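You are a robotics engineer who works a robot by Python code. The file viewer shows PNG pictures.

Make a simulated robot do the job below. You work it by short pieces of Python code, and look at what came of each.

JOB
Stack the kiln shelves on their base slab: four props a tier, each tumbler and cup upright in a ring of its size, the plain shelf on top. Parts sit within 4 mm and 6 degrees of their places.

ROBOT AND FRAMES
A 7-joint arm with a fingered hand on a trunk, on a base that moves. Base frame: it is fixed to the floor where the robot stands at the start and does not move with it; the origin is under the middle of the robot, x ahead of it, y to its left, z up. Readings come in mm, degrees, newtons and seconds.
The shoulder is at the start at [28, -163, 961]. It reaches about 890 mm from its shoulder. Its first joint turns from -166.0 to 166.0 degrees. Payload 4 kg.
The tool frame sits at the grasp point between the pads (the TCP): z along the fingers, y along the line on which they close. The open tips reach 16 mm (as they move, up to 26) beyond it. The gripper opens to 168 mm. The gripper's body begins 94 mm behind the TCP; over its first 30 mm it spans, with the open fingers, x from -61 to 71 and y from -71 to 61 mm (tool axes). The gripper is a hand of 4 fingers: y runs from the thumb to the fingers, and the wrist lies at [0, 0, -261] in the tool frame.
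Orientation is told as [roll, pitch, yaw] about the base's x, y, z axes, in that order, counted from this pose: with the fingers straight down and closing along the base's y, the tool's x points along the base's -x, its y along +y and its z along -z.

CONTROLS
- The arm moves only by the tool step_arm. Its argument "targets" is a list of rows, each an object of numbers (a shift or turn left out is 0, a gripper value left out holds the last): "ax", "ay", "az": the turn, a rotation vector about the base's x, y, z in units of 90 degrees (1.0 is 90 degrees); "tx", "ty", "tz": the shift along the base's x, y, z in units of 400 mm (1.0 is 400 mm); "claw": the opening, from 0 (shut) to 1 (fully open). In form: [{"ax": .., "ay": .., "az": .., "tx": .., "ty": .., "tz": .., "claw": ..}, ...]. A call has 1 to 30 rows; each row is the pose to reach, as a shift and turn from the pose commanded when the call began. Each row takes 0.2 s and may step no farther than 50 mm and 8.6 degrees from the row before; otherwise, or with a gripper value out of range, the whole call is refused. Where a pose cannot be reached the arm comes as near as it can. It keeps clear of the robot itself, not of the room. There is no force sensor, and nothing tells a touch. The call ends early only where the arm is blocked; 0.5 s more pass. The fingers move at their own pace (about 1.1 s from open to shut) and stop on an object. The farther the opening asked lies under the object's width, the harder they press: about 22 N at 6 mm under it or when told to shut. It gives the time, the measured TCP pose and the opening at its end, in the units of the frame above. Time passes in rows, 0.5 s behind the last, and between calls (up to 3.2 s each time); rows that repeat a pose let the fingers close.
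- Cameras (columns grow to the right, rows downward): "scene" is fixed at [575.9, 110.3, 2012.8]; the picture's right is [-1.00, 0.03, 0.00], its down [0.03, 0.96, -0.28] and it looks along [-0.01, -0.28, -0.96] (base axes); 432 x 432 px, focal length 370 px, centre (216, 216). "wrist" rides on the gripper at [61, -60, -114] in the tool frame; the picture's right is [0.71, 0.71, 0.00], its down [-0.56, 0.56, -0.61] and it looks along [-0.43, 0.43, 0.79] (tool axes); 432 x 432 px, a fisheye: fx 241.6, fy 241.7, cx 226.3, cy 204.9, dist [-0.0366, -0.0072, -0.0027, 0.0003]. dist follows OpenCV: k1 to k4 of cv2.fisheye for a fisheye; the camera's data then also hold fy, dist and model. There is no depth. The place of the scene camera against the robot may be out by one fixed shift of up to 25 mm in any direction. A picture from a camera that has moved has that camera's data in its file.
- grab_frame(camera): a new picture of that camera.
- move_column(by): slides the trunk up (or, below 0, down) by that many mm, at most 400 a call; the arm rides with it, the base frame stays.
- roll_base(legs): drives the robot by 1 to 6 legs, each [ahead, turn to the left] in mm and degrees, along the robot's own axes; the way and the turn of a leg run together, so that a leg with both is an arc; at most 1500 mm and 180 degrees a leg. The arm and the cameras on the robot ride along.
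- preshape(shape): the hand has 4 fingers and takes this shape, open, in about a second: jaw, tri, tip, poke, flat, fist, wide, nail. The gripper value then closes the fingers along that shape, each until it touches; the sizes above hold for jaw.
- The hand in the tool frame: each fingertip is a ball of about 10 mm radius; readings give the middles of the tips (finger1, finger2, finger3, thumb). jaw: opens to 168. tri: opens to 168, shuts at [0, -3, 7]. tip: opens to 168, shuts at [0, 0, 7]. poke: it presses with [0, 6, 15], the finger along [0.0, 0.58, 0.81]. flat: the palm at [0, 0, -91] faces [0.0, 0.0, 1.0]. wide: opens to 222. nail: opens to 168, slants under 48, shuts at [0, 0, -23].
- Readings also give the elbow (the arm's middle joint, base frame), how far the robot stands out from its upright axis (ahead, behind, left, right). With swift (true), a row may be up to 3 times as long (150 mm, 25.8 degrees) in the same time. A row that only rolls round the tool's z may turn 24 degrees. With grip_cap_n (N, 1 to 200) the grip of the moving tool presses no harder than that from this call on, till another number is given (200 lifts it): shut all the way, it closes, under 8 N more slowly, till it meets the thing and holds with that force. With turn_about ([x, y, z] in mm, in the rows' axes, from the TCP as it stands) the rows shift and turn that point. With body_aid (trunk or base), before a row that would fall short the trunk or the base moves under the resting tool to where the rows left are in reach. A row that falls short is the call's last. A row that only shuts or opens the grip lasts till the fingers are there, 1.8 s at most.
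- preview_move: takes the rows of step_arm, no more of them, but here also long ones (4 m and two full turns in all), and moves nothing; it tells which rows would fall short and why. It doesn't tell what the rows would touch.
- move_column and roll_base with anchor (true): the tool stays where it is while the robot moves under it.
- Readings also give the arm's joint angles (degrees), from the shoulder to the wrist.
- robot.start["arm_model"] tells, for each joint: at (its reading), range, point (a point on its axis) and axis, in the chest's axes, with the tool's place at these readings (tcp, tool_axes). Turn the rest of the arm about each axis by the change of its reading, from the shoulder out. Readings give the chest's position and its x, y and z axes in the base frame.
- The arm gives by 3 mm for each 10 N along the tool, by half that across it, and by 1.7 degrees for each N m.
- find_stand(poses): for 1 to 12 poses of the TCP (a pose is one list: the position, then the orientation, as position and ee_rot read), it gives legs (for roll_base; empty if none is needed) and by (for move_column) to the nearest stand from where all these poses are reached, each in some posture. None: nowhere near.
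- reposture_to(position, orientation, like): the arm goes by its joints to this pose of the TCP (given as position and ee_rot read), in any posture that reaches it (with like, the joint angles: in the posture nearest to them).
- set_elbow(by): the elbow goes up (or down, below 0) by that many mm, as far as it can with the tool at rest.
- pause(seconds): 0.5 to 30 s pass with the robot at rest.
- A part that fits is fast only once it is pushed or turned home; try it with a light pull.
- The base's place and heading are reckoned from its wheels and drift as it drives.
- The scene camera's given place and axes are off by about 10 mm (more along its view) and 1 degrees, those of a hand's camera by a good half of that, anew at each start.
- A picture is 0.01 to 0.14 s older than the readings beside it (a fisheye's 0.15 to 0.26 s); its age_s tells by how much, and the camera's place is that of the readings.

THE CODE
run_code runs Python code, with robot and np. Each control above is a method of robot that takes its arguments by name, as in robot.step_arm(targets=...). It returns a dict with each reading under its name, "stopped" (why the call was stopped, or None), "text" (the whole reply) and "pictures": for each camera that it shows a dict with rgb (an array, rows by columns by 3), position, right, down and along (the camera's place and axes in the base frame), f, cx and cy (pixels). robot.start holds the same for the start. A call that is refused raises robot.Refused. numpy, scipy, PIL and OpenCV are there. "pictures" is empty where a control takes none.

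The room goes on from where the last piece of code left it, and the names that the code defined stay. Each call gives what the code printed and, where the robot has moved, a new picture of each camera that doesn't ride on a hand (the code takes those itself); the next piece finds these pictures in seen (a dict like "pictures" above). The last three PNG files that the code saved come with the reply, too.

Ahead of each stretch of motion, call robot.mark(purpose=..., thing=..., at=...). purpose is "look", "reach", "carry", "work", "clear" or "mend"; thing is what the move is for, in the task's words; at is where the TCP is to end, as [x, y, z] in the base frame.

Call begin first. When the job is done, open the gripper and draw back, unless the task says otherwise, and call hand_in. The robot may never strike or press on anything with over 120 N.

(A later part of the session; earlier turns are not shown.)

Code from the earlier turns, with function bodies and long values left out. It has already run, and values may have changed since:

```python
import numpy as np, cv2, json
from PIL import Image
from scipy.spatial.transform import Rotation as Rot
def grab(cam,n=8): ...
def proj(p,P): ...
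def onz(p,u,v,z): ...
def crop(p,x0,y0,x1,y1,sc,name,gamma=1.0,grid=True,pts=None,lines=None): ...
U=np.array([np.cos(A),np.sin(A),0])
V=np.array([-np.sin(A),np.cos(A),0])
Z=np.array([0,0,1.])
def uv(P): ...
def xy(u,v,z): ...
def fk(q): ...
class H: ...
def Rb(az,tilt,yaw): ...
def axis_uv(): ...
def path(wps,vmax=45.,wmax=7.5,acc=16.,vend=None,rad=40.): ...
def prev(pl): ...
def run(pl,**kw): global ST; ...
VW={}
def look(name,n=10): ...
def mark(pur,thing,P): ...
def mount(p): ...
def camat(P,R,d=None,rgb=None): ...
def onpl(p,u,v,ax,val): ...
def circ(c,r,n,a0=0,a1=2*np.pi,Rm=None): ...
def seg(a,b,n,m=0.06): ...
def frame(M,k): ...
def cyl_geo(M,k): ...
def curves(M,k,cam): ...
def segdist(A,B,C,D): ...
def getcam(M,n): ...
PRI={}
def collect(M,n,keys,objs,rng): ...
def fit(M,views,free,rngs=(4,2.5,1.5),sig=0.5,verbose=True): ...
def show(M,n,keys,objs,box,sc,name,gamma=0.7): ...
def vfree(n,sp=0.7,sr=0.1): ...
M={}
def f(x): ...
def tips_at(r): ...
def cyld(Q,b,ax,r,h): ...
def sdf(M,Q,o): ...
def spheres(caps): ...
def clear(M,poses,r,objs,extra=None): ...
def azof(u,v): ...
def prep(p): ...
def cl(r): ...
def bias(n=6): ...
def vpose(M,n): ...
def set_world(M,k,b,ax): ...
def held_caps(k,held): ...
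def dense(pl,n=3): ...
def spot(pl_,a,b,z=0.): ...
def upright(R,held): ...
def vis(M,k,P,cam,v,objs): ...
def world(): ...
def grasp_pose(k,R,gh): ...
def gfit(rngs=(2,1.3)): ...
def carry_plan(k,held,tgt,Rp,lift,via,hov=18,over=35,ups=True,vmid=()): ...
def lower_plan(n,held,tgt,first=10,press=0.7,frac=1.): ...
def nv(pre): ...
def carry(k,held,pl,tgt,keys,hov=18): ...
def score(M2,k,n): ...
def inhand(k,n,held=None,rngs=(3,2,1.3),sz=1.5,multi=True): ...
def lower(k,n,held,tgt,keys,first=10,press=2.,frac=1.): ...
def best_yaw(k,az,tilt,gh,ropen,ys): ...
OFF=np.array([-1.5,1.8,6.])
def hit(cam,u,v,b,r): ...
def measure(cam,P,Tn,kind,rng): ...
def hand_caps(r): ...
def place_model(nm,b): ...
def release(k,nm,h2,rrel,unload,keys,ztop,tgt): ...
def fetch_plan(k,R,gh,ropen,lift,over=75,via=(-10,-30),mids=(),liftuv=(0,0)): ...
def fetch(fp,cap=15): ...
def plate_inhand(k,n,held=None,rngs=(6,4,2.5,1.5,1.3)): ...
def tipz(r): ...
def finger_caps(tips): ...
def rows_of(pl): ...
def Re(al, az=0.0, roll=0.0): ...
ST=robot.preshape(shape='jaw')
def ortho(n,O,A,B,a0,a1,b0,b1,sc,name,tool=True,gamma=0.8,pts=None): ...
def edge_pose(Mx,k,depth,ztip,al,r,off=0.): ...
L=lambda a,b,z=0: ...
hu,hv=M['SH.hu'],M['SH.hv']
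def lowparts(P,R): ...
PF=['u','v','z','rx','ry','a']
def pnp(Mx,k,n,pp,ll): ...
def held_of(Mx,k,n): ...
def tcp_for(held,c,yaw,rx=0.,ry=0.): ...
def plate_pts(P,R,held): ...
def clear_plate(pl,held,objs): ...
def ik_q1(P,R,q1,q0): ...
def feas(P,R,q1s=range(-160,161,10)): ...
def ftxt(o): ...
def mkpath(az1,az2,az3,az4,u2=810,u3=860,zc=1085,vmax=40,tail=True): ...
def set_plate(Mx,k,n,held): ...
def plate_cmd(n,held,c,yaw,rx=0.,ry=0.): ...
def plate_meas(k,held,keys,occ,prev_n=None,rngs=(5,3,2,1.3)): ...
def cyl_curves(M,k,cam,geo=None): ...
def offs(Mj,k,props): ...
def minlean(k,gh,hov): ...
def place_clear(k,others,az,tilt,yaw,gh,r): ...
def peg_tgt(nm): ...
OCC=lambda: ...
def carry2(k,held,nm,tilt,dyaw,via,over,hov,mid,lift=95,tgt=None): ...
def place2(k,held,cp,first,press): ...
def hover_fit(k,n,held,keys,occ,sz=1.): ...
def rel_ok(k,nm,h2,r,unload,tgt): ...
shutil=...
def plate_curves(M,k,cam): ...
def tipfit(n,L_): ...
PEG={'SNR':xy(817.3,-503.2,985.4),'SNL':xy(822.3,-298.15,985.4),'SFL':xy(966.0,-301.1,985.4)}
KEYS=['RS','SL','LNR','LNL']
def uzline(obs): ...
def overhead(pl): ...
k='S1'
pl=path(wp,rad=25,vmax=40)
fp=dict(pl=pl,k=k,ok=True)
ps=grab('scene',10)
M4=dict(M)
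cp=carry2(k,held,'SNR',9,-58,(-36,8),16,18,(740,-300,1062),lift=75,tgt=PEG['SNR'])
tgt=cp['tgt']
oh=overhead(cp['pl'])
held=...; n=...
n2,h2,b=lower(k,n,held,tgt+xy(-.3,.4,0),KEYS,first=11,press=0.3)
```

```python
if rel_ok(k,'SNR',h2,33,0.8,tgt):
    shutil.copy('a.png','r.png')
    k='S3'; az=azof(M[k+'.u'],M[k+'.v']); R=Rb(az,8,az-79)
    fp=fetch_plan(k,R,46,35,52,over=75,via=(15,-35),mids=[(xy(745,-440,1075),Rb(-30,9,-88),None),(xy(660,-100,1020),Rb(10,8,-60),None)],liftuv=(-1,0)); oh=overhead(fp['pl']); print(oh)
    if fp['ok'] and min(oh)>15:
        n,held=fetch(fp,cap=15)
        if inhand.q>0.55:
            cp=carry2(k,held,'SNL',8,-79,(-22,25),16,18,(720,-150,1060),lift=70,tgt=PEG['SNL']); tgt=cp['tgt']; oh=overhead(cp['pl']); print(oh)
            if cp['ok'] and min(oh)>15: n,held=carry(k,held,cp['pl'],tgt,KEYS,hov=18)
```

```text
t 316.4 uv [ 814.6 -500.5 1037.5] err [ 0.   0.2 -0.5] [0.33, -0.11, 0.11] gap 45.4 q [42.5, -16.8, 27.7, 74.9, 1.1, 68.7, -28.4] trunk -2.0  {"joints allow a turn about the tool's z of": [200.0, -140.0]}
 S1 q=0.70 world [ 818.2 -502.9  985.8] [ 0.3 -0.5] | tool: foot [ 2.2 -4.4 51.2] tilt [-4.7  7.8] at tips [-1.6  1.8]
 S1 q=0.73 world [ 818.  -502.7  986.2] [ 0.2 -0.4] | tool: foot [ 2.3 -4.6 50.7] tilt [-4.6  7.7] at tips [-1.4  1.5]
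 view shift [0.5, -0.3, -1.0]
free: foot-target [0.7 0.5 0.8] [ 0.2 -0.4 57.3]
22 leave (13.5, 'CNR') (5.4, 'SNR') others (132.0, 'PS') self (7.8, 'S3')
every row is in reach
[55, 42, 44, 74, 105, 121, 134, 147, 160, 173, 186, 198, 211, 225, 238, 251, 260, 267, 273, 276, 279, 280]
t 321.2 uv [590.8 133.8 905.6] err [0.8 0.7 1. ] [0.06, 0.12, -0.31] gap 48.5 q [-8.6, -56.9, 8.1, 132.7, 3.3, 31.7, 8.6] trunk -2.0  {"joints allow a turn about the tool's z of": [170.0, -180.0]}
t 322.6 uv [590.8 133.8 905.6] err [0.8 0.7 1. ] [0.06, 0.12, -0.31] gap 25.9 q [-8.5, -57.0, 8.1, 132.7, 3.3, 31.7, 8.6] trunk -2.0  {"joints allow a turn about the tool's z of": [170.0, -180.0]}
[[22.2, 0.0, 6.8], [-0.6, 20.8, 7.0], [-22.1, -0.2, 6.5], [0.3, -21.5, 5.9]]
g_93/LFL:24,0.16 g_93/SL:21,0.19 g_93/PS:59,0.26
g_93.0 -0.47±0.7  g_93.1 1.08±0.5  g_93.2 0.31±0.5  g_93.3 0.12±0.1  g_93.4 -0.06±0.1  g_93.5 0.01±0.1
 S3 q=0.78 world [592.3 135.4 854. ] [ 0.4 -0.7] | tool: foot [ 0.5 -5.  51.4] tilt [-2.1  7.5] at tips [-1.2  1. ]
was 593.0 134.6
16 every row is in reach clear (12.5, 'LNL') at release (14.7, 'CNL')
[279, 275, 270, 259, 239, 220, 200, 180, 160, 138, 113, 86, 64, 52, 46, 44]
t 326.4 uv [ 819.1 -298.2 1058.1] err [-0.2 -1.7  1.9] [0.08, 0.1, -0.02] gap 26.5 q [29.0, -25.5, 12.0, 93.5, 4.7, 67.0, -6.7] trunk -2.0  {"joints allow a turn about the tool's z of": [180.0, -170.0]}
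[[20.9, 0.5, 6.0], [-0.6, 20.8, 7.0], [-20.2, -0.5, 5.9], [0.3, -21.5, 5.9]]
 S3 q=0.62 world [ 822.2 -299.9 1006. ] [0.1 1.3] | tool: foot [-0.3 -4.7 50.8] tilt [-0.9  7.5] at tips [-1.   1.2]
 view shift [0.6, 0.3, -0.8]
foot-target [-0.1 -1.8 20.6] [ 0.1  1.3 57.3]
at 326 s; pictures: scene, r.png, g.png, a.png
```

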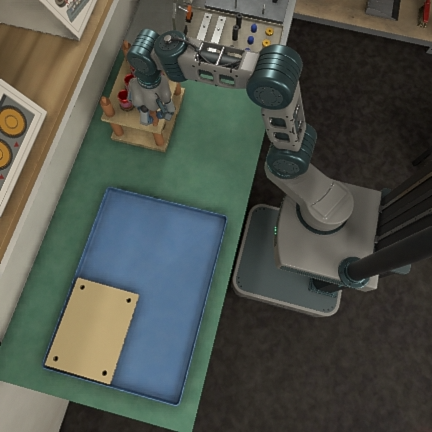

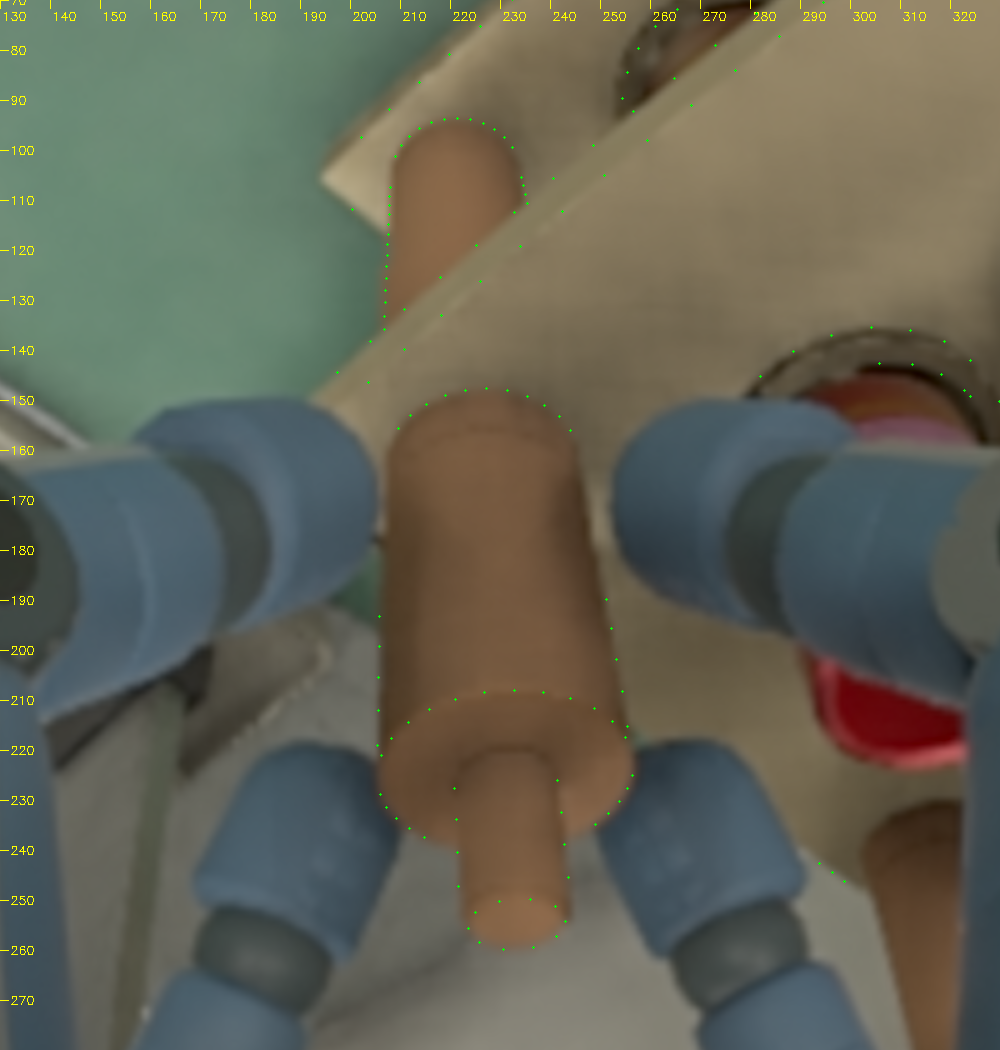

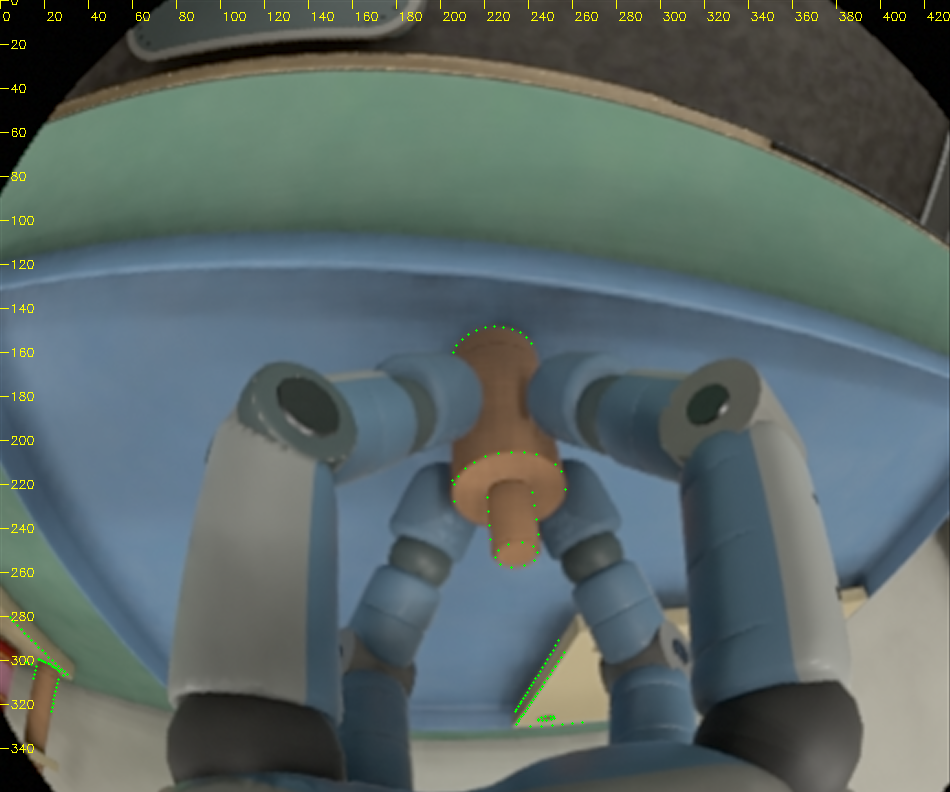

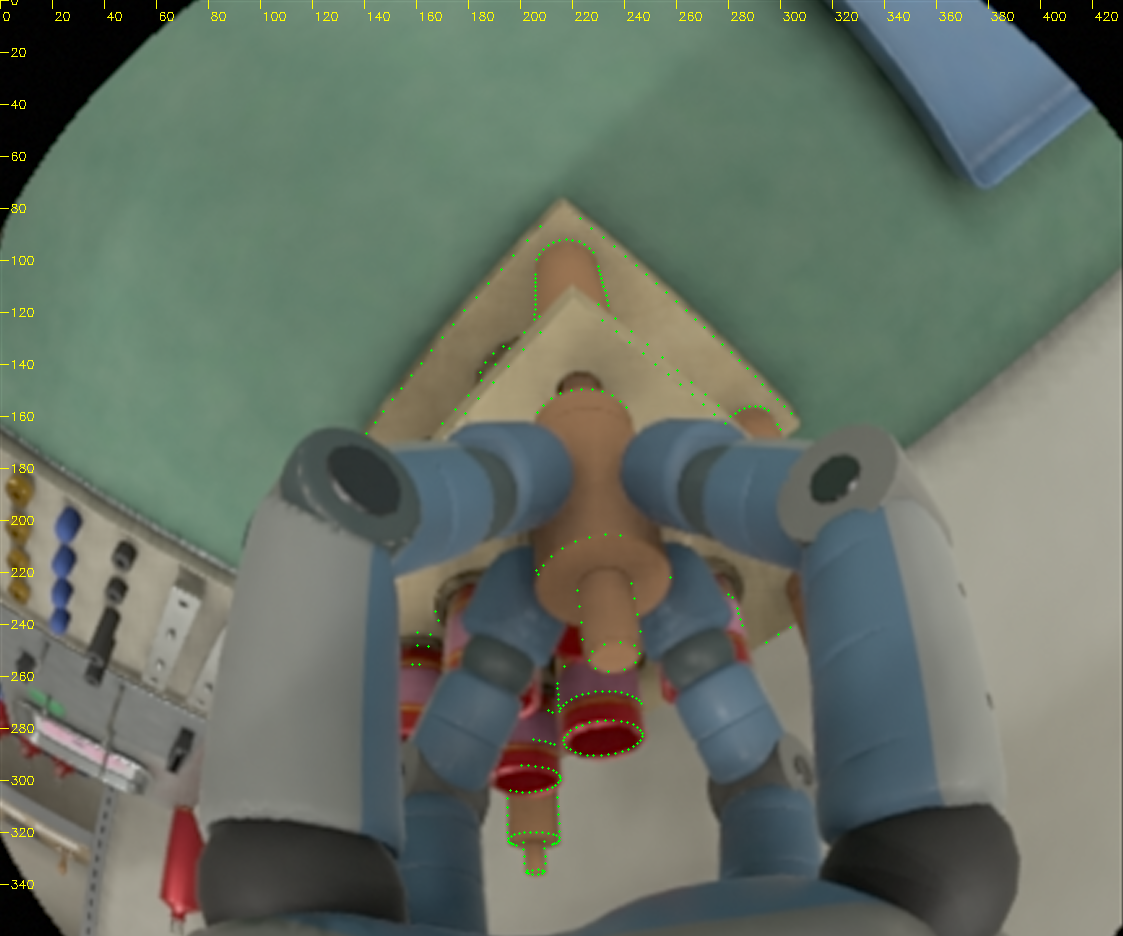

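```python
n2,h2,b=lower(k,n,held,tgt+xy(-.4,-.6,0),KEYS,first=11,press=0.3); print('true',uv(b-tgt))
```

```text
5 every row is in reach
t 327.9 uv [ 819.3 -296.7 1037.5] err [ 0.4 -0.3  2.1] [0.36, 0.18, -0.12] gap 26.5 q [30.0, -25.1, 13.1, 96.1, 0.4, 63.4, -3.9] trunk -2.0  {"joints allow a turn about the tool's z of": [180.0, -170.0]}
[[20.9, 0.5, 6.0], [-0.6, 20.8, 7.0], [-20.2, -0.5, 5.9], [0.3, -21.5, 5.9]]
 S3 q=0.66 world [ 822.  -297.7  986.2] [ 0.  -0.3] | tool: foot [-0.2 -4.9 50.1] tilt [-0.9  7.5] at tips [-0.9  0.9]
 S3 q=0.71 world [ 821.7 -297.5  987. ] [-0.2  0. ] | tool: foot [ 0.  -5.1 49.3] tilt [-0.6  7.2] at tips [-0.4  0.4]
 view shift [0.9, 0.1, -0.4]
foot-target [-0.2  1.3  1.6] [-0.2  0.  57.3]
true [-0.6  0.7  1.6]
at 328 s; pictures: scene, a.png
```

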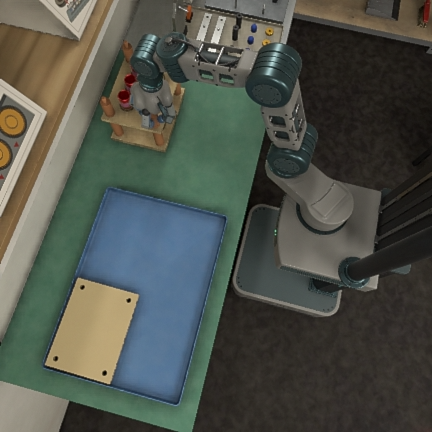

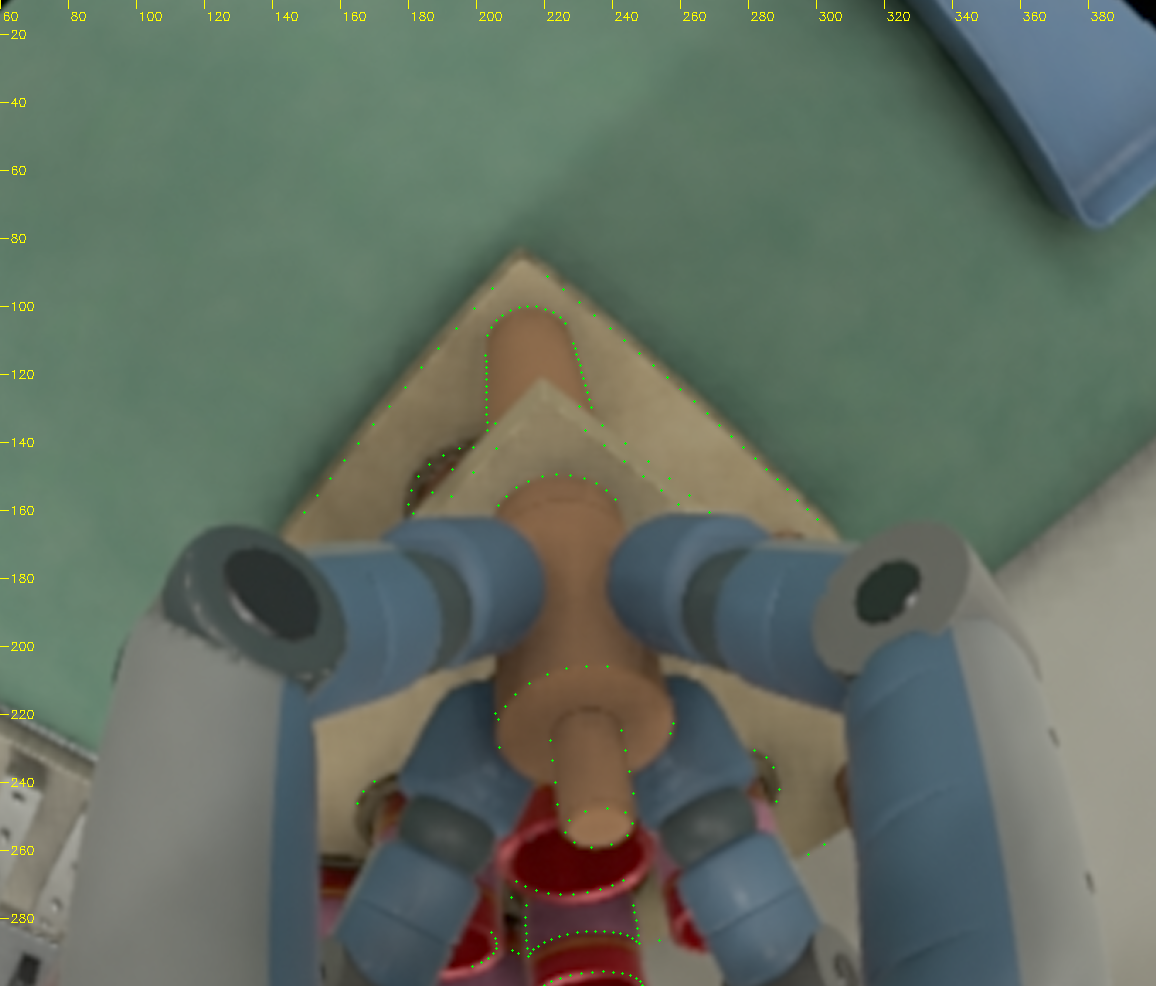

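```python
print(rel_ok(k,'SNL',h2,33,0.8,tgt))
ps=grab('scene',12); VW['s19']=ps; prep(ps)
M4=dict(M); fit(M4,{'s19':(['PS'],[])},['PS.u','PS.v','PS.a'],rngs=(4,2.5,1.5,1.))
show(M4,'s19',['PS'],[],(30,260,160,400),7,'b.png')
for a in ['s6','s16']:
    M9=dict(M4); fit(M9,{a:(['PS'],['RS'] if a=='s16' else [])},['PS.u','PS.v','PS.a'],rngs=(4,2.5,1.5,1.))
```

```text
t 328.9 uv [ 819.1 -296.2 1036.5] err [0.3 0.2 1.1] [0.36, 0.18, -0.12] gap 48.5 q [30.0, -25.1, 13.1, 96.2, 0.3, 63.4, -3.9] trunk -2.0  {"joints allow a turn about the tool's z of": [180.0, -170.0]}
 S3 q=0.67 world [ 821.8 -297.6  987. ] [-0.2  0.1] | tool: foot [-0.7 -4.9 48.7] tilt [-0.5  7.1] at tips [-1.1  0.5]
 S3 q=0.67 world [ 821.7 -297.6  987. ] [-0.1  0. ] | tool: foot [-0.7 -5.  48.6] tilt [-0.6  7.3] at tips [-1.1  0.5]
 view shift [1.2, 0.4, -0.8]
free: foot-target [-0.6  0.6  1.6] [-0.1  0.  57.3]
True
s19/PS:136,0.19
PS.u 844.40±0.3  PS.v 323.91±0.3  PS.a -2.02±0.2
s6/PS:132,0.24
PS.u 844.63±0.4  PS.v 324.00±0.3  PS.a -1.87±0.2
s16/PS:136,0.19
PS.u 844.40±0.3  PS.v 323.90±0.3  PS.a -2.02±0.2
at 329 s; pictures: scene, a.png, b.png
```

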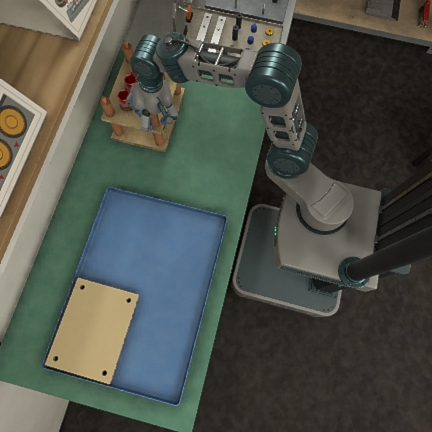

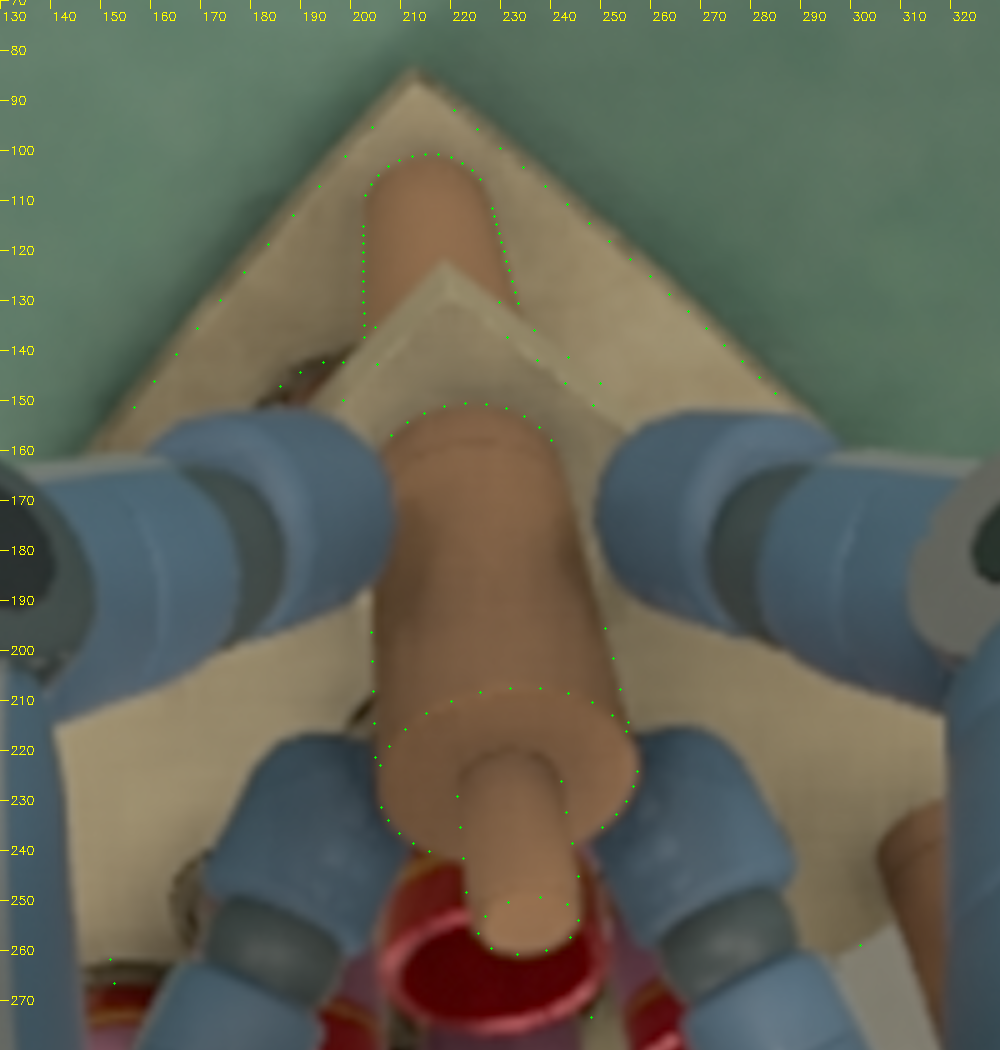

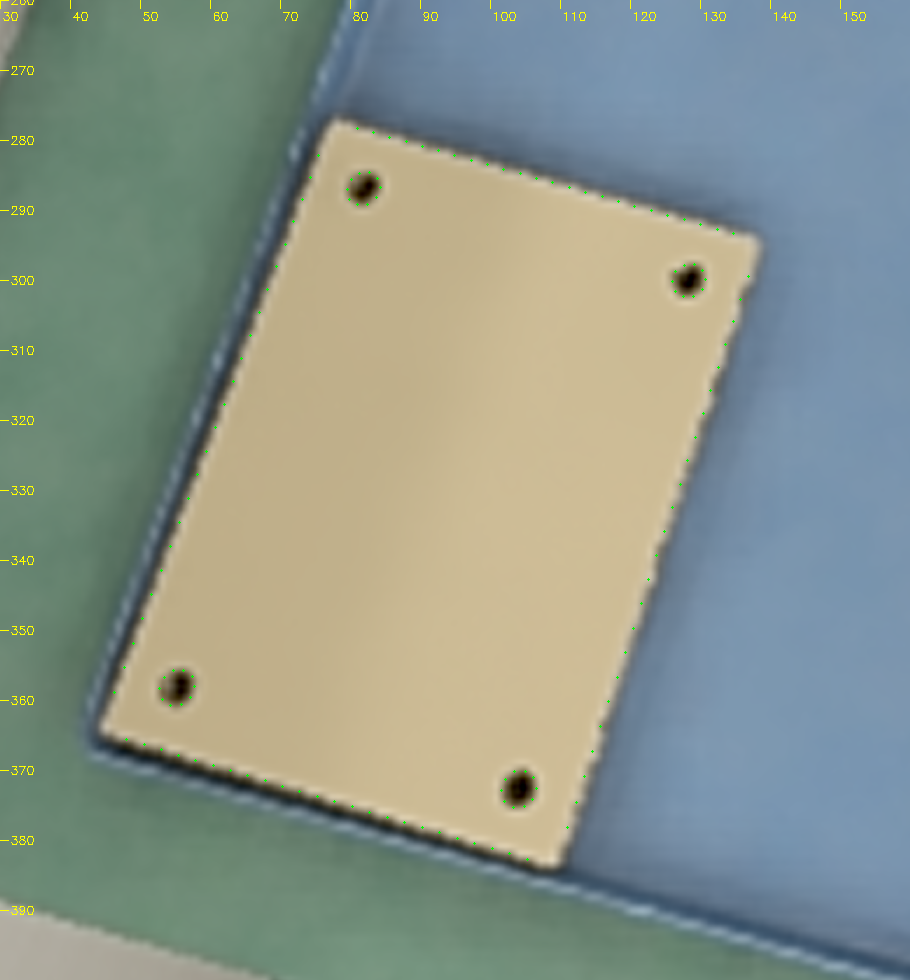

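```python
M.update({'PS.u':845.0,'PS.v':323.9,'PS.a':-2.0})
def rect(n,az,el,fov,W,Hh,name,gamma=0.5,pts=None):
    p=VW[n]; prep(p); cam=getcam(M,n); f=W/2/np.tan(np.radians(fov/2)); a,e=np.radians([az,el])
    fw=np.cos(e)*(np.cos(a)*U+np.sin(a)*V)+np.sin(e)*Z; rt=np.cross(fw,Z); rt/=np.linalg.norm(rt); dn_=np.cross(fw,rt)
    x,y=np.meshgrid(np.arange(W)-W/2,np.arange(Hh)-Hh/2); Q=cam['position']+fw*f+x[...,None]*rt+y[...,None]*dn_
    px=proj(cam,Q.reshape(-1,3)).reshape(Hh,W,2).astype(np.float32)
    im=cv2.remap(p['rgb'].astype(np.float32),px[...,0]-.5,px[...,1]-.5,cv2.INTER_CUBIC); im=(255*np.clip(im/255,0,1)**gamma).astype(np.uint8).copy()
    if pts is not None:
        for q in pts:
            d=q-cam['position']; cv2.circle(im,(int(W/2+f*(d@rt)/(d@fw)),int(Hh/2+f*(d@dn_)/(d@fw))),1,(0,255,0),-1)
    Image.fromarray(im).save(name); return lambda X,Y: (cam['position'],fw*f+(X-W/2)*rt+(Y-Hh/2)*dn_)
c2,R2=frame(M,'PS'); pp=[c2+R2@[-hu,b,z] for b in np.linspace(-hv,hv,26) for z in (0,-11.8,-25.)]
g1=rect('e_49',-12,-8,85,1200,420,'a.png',pts=pp); g2=rect('e_50',-12,-8,85,1200,420,'b.png',pts=pp)
print(uv(getcam(M,'e_49')['position']),uv(getcam(M,'e_50')['position']))
g3=rect('g_84',80,-38,70,1000,500,'c.png')
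```

```text
[597.5 361.  899.6] [608.3 359.  902.7]
at 329 s; pictures: a.png, b.png, c.png
```

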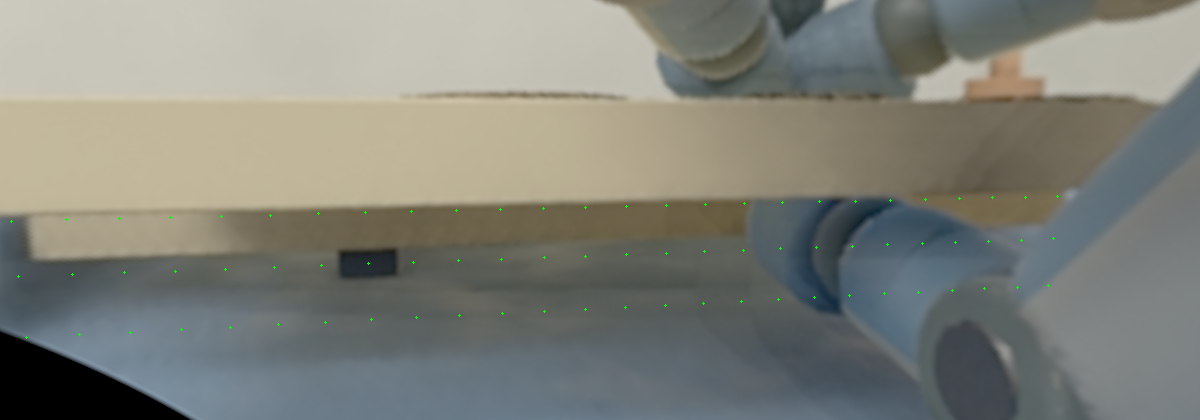

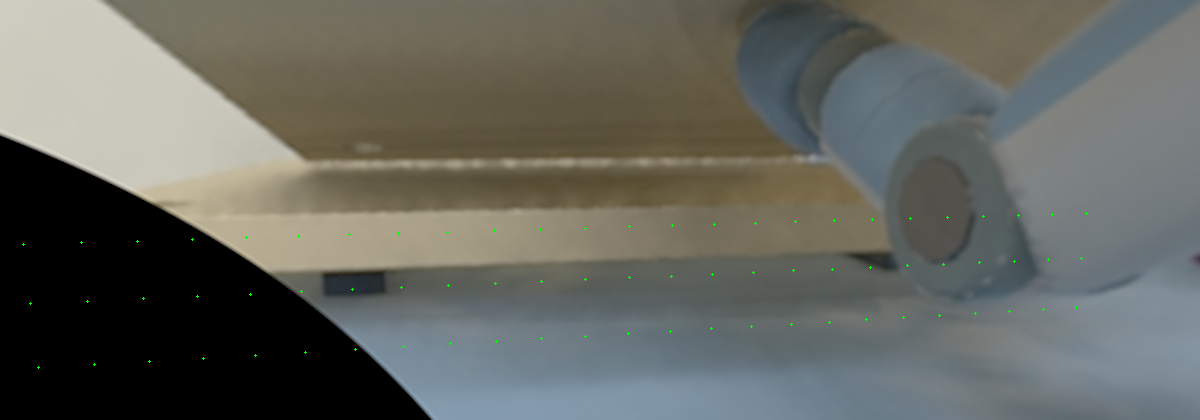

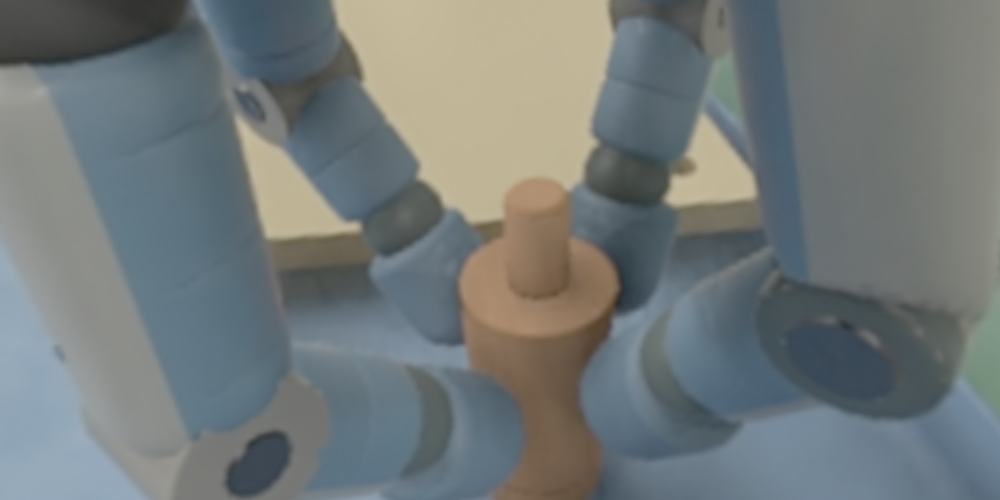

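```python
o,d=g1(368,277); print('batten foot',uv(o+d*(856.3-o[2])/d[2])); o,d=g2(355,295); print(uv(o+d*(857-o[2])/d[2])); o,d=g2(893,270); print(uv(o+d*(857-o[2])/d[2]))
cam=getcam(M,'s19'); print('far rim',[uv(onz(cam,*px,873.5)) for px in [(72.3,281),(60.6,312),(47.7,346)]],'left rim',[uv(onz(cam,*px,873.5)) for px in [(120,390),(150,398.3)]])
print('far edge',[uv(spot('PS',hu,b)) for b in (-110,0,110)])
OFFV=26.5
Pp,Rp=edge_pose(M,'PS',-17,872,55,56,OFFV)
wp=[(H.P+Z*52,H.R,None,30),(xy(790,-190,1075),Rb(-5,14,-92),None),(xy(765,150,1020),Rb(0,28,-92),cl(56)),(Pp+Z*45+xy(-3,-10,0),Rp,None),(Pp,Rp,None,20)]
pl=path(wp,rad=35); dn=dense(pl); oth=[o for o in world() if o!='SNL']
print(len(pl),prev(pl),clear(M,dn,None,oth),clear(M,dn,None,['SNL']),min(overhead(pl)))
hPS=(np.array([-1.5-OFFV,-17.,56.]),np.array([[0,1,0],[0,0,1],[1,0,0.]])@Rot.from_euler('y',4,degrees=True).as_matrix())
cP=xy(892.1,-401.8,985.4+59.2+11.8+.5); Ph,Rh=tcp_for(hPS,cP+Z*64,-1.1); print(uv(Ph))
rest=[edge_pose(M,'PS',dp,866,al,56,OFFV)+(.5,) for dp,al in [(0,55),(5,37),(10,20),(45,19)]]
rest+=[(xy(805,350,950),Re(8,0),0),(xy(805,330,1010),Re(0,22),0),(xy(830,200,1100),Re(-4,33),0),(xy(860,20,1150),Re(-4,25),0),(xy(865,-180,1160),Re(-4,10),0),(Ph+xy(5,40,30),Rh,0),(Ph,Rh,0),(Ph-Z*64,Rh,0),(Ph-Z*64-U*70,Rh,0)]
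idx=np.unique(np.linspace(0,len(pl)-1,12).round().astype(int))
print(robot.preview_move(targets=rows_of([pl[i] for i in idx]+rest))['text'].split('\n')[0])
```

```text
batten foot [782.5 386.9 856.3]
[783.8 386.9 857. ]
[779.8 231.6 857. ]
far rim [array([948.1, 209.3, 873.5]), array([950.9, 301.8, 873.5]), array([954. , 398.4, 873.5])] left rim [array([720.8, 461.5, 873.5]), array([634.7, 463. , 873.5])]
far edge [array([936.6, 210.6, 878.4]), array([940.4, 320.6, 878.4]), array([944.3, 430.5, 878.4])]
20 every row is in reach (6.8, 'PS') (4.6, 'SNL') 37
[ 835.6 -372.7 1134. ]
every row is in reach
at 329 s; pictures: scene
```

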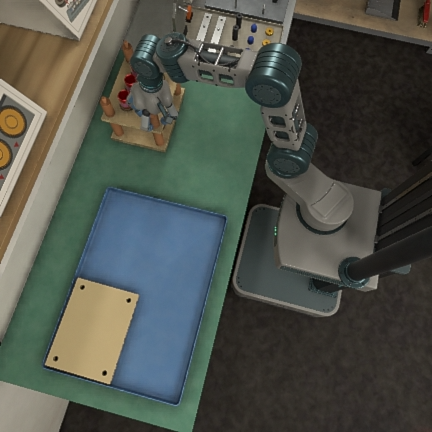

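```python
pl=[(a,b,H.claw if i<5 else max(c,H.claw) ) for i,(a,b,c) in enumerate(pl)]
print([round(10+84*c,1) for a,b,c in pl])
# no opening steps under 3 mm
cs=[c for a,b,c in pl]; last=H.claw; out=[]
for (a,b,c) in pl:
    if abs(c-last)*168>=4 and (abs(cs[-1]-c)*168>=4 or c==cs[-1]): last=c
    out.append((a,b,last))
pl=out; print([round(10+84*c,1) for a,b,c in pl])
mark('reach','plain shelf',edge_pose(M,'PS',45,866,19,56,OFFV)[0]); run(pl,grip_cap_n=200); print(ST['fingertips'])
n=nv('e'); p=look(n); prep(p)
Mx=dict(M); fit(Mx,{n:(['PS'],[])},['PS.u','PS.v','PS.z','PS.a'],rngs=(6,4,2.5,1.3))
show(Mx,n,['PS'],[],(0,0,432,360),2.5,'a.png')
```

```text
[33.0, 33.0, 33.0, 33.0, 33.0, 35.8, 39.0, 42.2, 45.4, 48.6, 51.8, 55.0, 56.0, 56.0, 56.0, 56.0, 56.0, 56.0, 56.0, 56.0]
[33.0, 33.0, 33.0, 33.0, 33.0, 35.8, 39.0, 42.2, 45.4, 48.6, 51.8, 51.8, 56.0, 56.0, 56.0, 56.0, 56.0, 56.0, 56.0, 56.0]
t 333.5 uv [774.8 354.7 909.9] err [0.7 0.3 1.2] [0.22, 0.03, -0.3] gap 91.7 q [-38.2, -31.9, 52.4, 70.7, 41.4, 35.6, 39.5] trunk -2.0  {"joints allow a turn about the tool's z of": [170.0, -210.0]}
[[54.8, -0.5, 7.8], [-0.4, 55.3, 6.4], [-54.8, 0.0, 6.7], [0.3, -56.7, 5.9]]
e_97/PS:84,0.18
PS.u 844.69±0.4  PS.v 321.04±0.2  PS.z 879.57±0.3  PS.a -2.15±0.1
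at 333 s; pictures: scene, a.png
```

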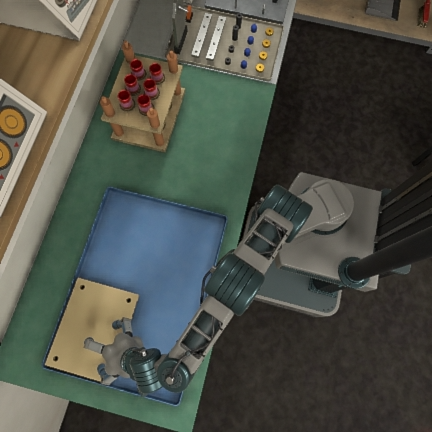

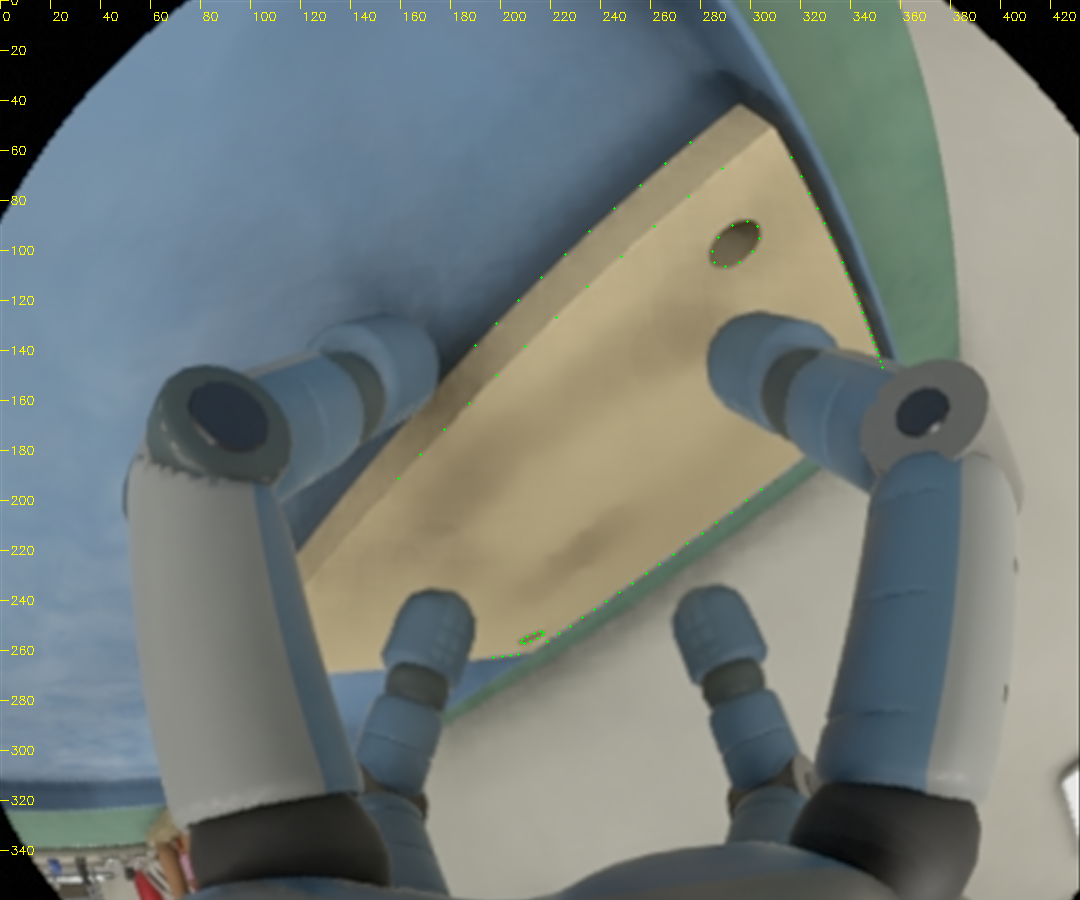

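```python
M0=dict(Mx); ERR=xy(.6,.3,1.1)
def ep(dp,zt,al,r=56): P,R=edge_pose(M0,'PS',dp,zt,al,r,OFFV); return P-ERR,R
pl=path([ep(-14,864.5,55)+(None,6),ep(0.5,864.2,55)+(None,4)],vmax=6,acc=4,rad=3); t=prev(pl); print(len(pl),t); assert 'every' in t
run(pl); print(ST['fingertips'])
def ps_look(Mx,free=PF,rngs=(6,4,2.5,1.3),box=(60,0,400,300)):
    n=nv('e'); p=look(n); prep(p); Mx=dict(Mx)
    for a,s_ in zip(PF,(8,3,4,1,3,1)): PRI['PS.'+a]=(Mx.get('PS.'+a,0.),s_)
    fit(Mx,{n:(['PS'],[])},['PS.'+a for a in free],rngs=rngs)
    for a in PF: PRI.pop('PS.'+a)
    h=held_of(Mx,'PS',n); show(Mx,n,['PS'],[],box,3,'a.png'); return n,Mx,h
Mx['PS.u']+=8; Mx['PS.rx']=Mx['PS.ry']=0.
n,Mx,h=ps_look(Mx)
ps=grab('scene',10); VW['s20']=ps; prep(ps); M4=dict(M); M4['PS.u']+=7; fit(M4,{'s20':(['PS'],[])},['PS.u','PS.v','PS.a'],rngs=(3,2,1.)); crop(ps,30,260,170,400,6.5,'b.png',0.7)
```

```text
6 every row is in reach
t 335.0 uv [787.8 351.3 902.1] err [-2.9  0.5  2.3] [0.4, 0.61, 0.15] gap 92.7 q [-37.7, -30.3, 54.1, 68.7, 39.9, 35.5, 38.5] trunk -2.0  {"joints allow a turn about the tool's z of": [170.0, -210.0]}
[[54.8, -0.5, 7.8], [-0.4, 55.3, 6.4], [-54.8, 0.0, 6.7], [0.1, -57.5, 6.9]]
e_98/PS:81,0.14
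PS.u 848.31±0.6  PS.v 322.10±0.2  PS.z 879.19±0.4  PS.rx 0.03±0.2  PS.ry -0.04±0.2  PS.a -2.22±0.2
 tips in shelf frame [ -56.2   79.9   17.5  -10.6   24.8   49.8  -55.9  -29.7   18.3 -103.6   25.   -14. ]
 centre in tool [-26.9  37.8  53.4] turn [0.19, -55.75, -0.48]
s20/PS:135,0.16
PS.u 845.37±0.3  PS.v 323.90±0.3  PS.a -2.22±0.2
at 335 s; pictures: scene, a.png, b.png
```

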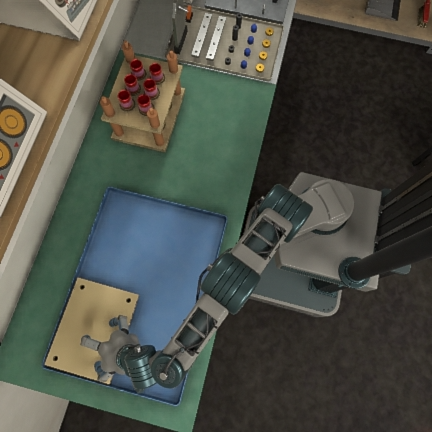

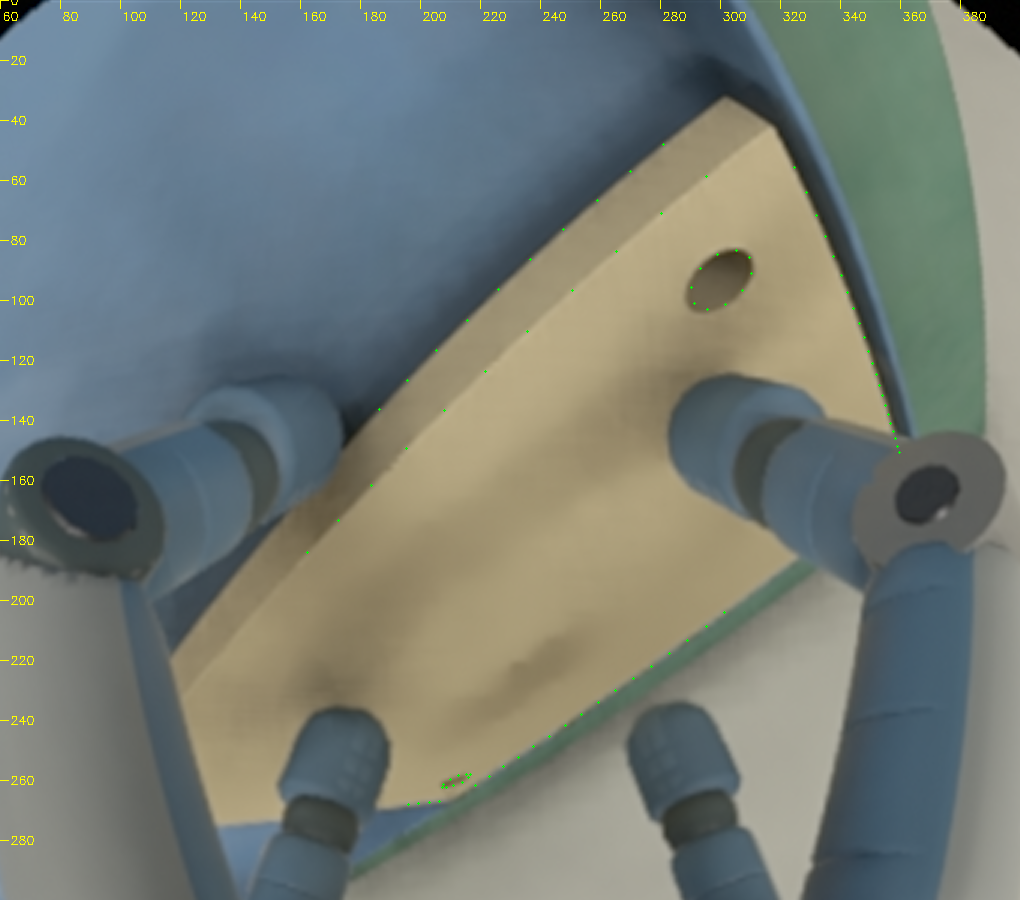

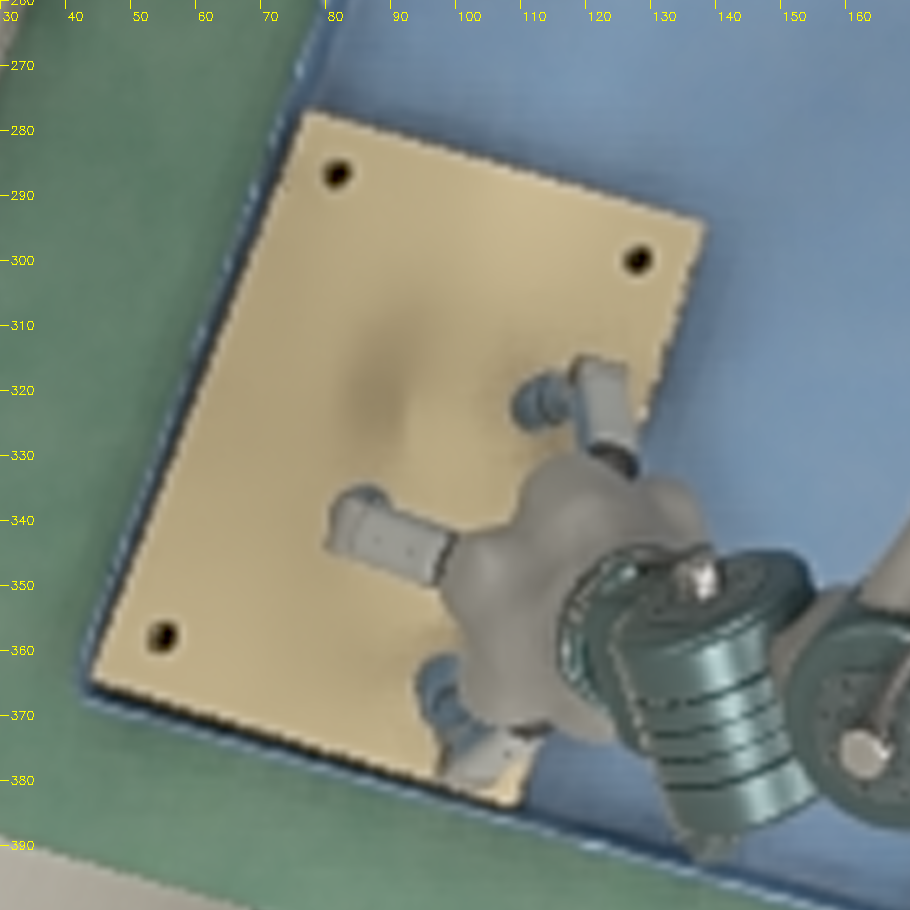

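```python
pl=path([ep(0.0,864.2,45)+(None,),ep(0.3,864.2,35)+(None,),ep(2.,864.4,24)+(None,)],vmax=12,wmax=4,acc=5,rad=2)
# keep the thumb's tip, not the TCP, on its line
tipo=np.array([OFF[0],OFF[1]-56,6.8]); als=[np.degrees(np.arcsin(-R[2,2])) for P,R,c in pl]
pl=[ep(np.interp(a,[24,35,45,55],[2,.3,0,.5]),864.2,a)+(H.claw,) for a in als]
t=prev(pl); print(len(pl),t,np.round(als),[lowparts(a,b) for a,b,c in pl][-3:]); assert 'every' in t
run(pl); print(ST['fingertips'])
Mx['PS.ry']=1.; Mx['PS.z']+=2
n,Mx,h=ps_look(Mx)
ps=grab('scene',10); VW['s21']=ps; prep(ps); M4=dict(Mx); M4['PS.v']=324; fit(M4,{'s21':(['PS'],[])},['PS.u','PS.v','PS.a'],rngs=(3,2,1.)); crop(ps,30,260,170,400,6.5,'b.png',0.7)
```

```text
10 every row is in reach [54. 51. 47. 43. 40. 36. 32. 28. 25. 24.] [39.2, 32.5, 29.4]
t 337.6 uv [765.7 353.  916. ] err [-1.9  1.4  0.6] [0.41, 0.29, -0.05] gap 91.0 q [-41.1, -42.4, 64.4, 76.8, 67.1, 10.5, 52.2] trunk -2.0  {"joints allow a turn about the tool's z of": [160.0, -220.0]}
[[54.8, -0.5, 7.8], [-0.4, 55.3, 6.4], [-54.8, 0.0, 6.7], [0.4, -54.4, 6.8]]
e_99/PS:109,0.19
PS.u 850.39±1.3  PS.v 321.44±0.4  PS.z 880.47±0.2  PS.rx -0.29±0.1  PS.ry -0.12±0.1  PS.a -3.33±0.3
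 tips in shelf frame [ -79.7   79.4   34.6  -56.6   24.1   85.4  -78.2  -30.2   34.4 -101.8   25.   -14.5]
 centre in tool [-28.1   2.9  92.8] turn [-0.05, -24.51, -1.31]
s21/PS:132,0.11
PS.u 848.84±0.3  PS.v 323.50±0.3  PS.a -2.92±0.2
at 338 s; pictures: scene, a.png, b.png
```

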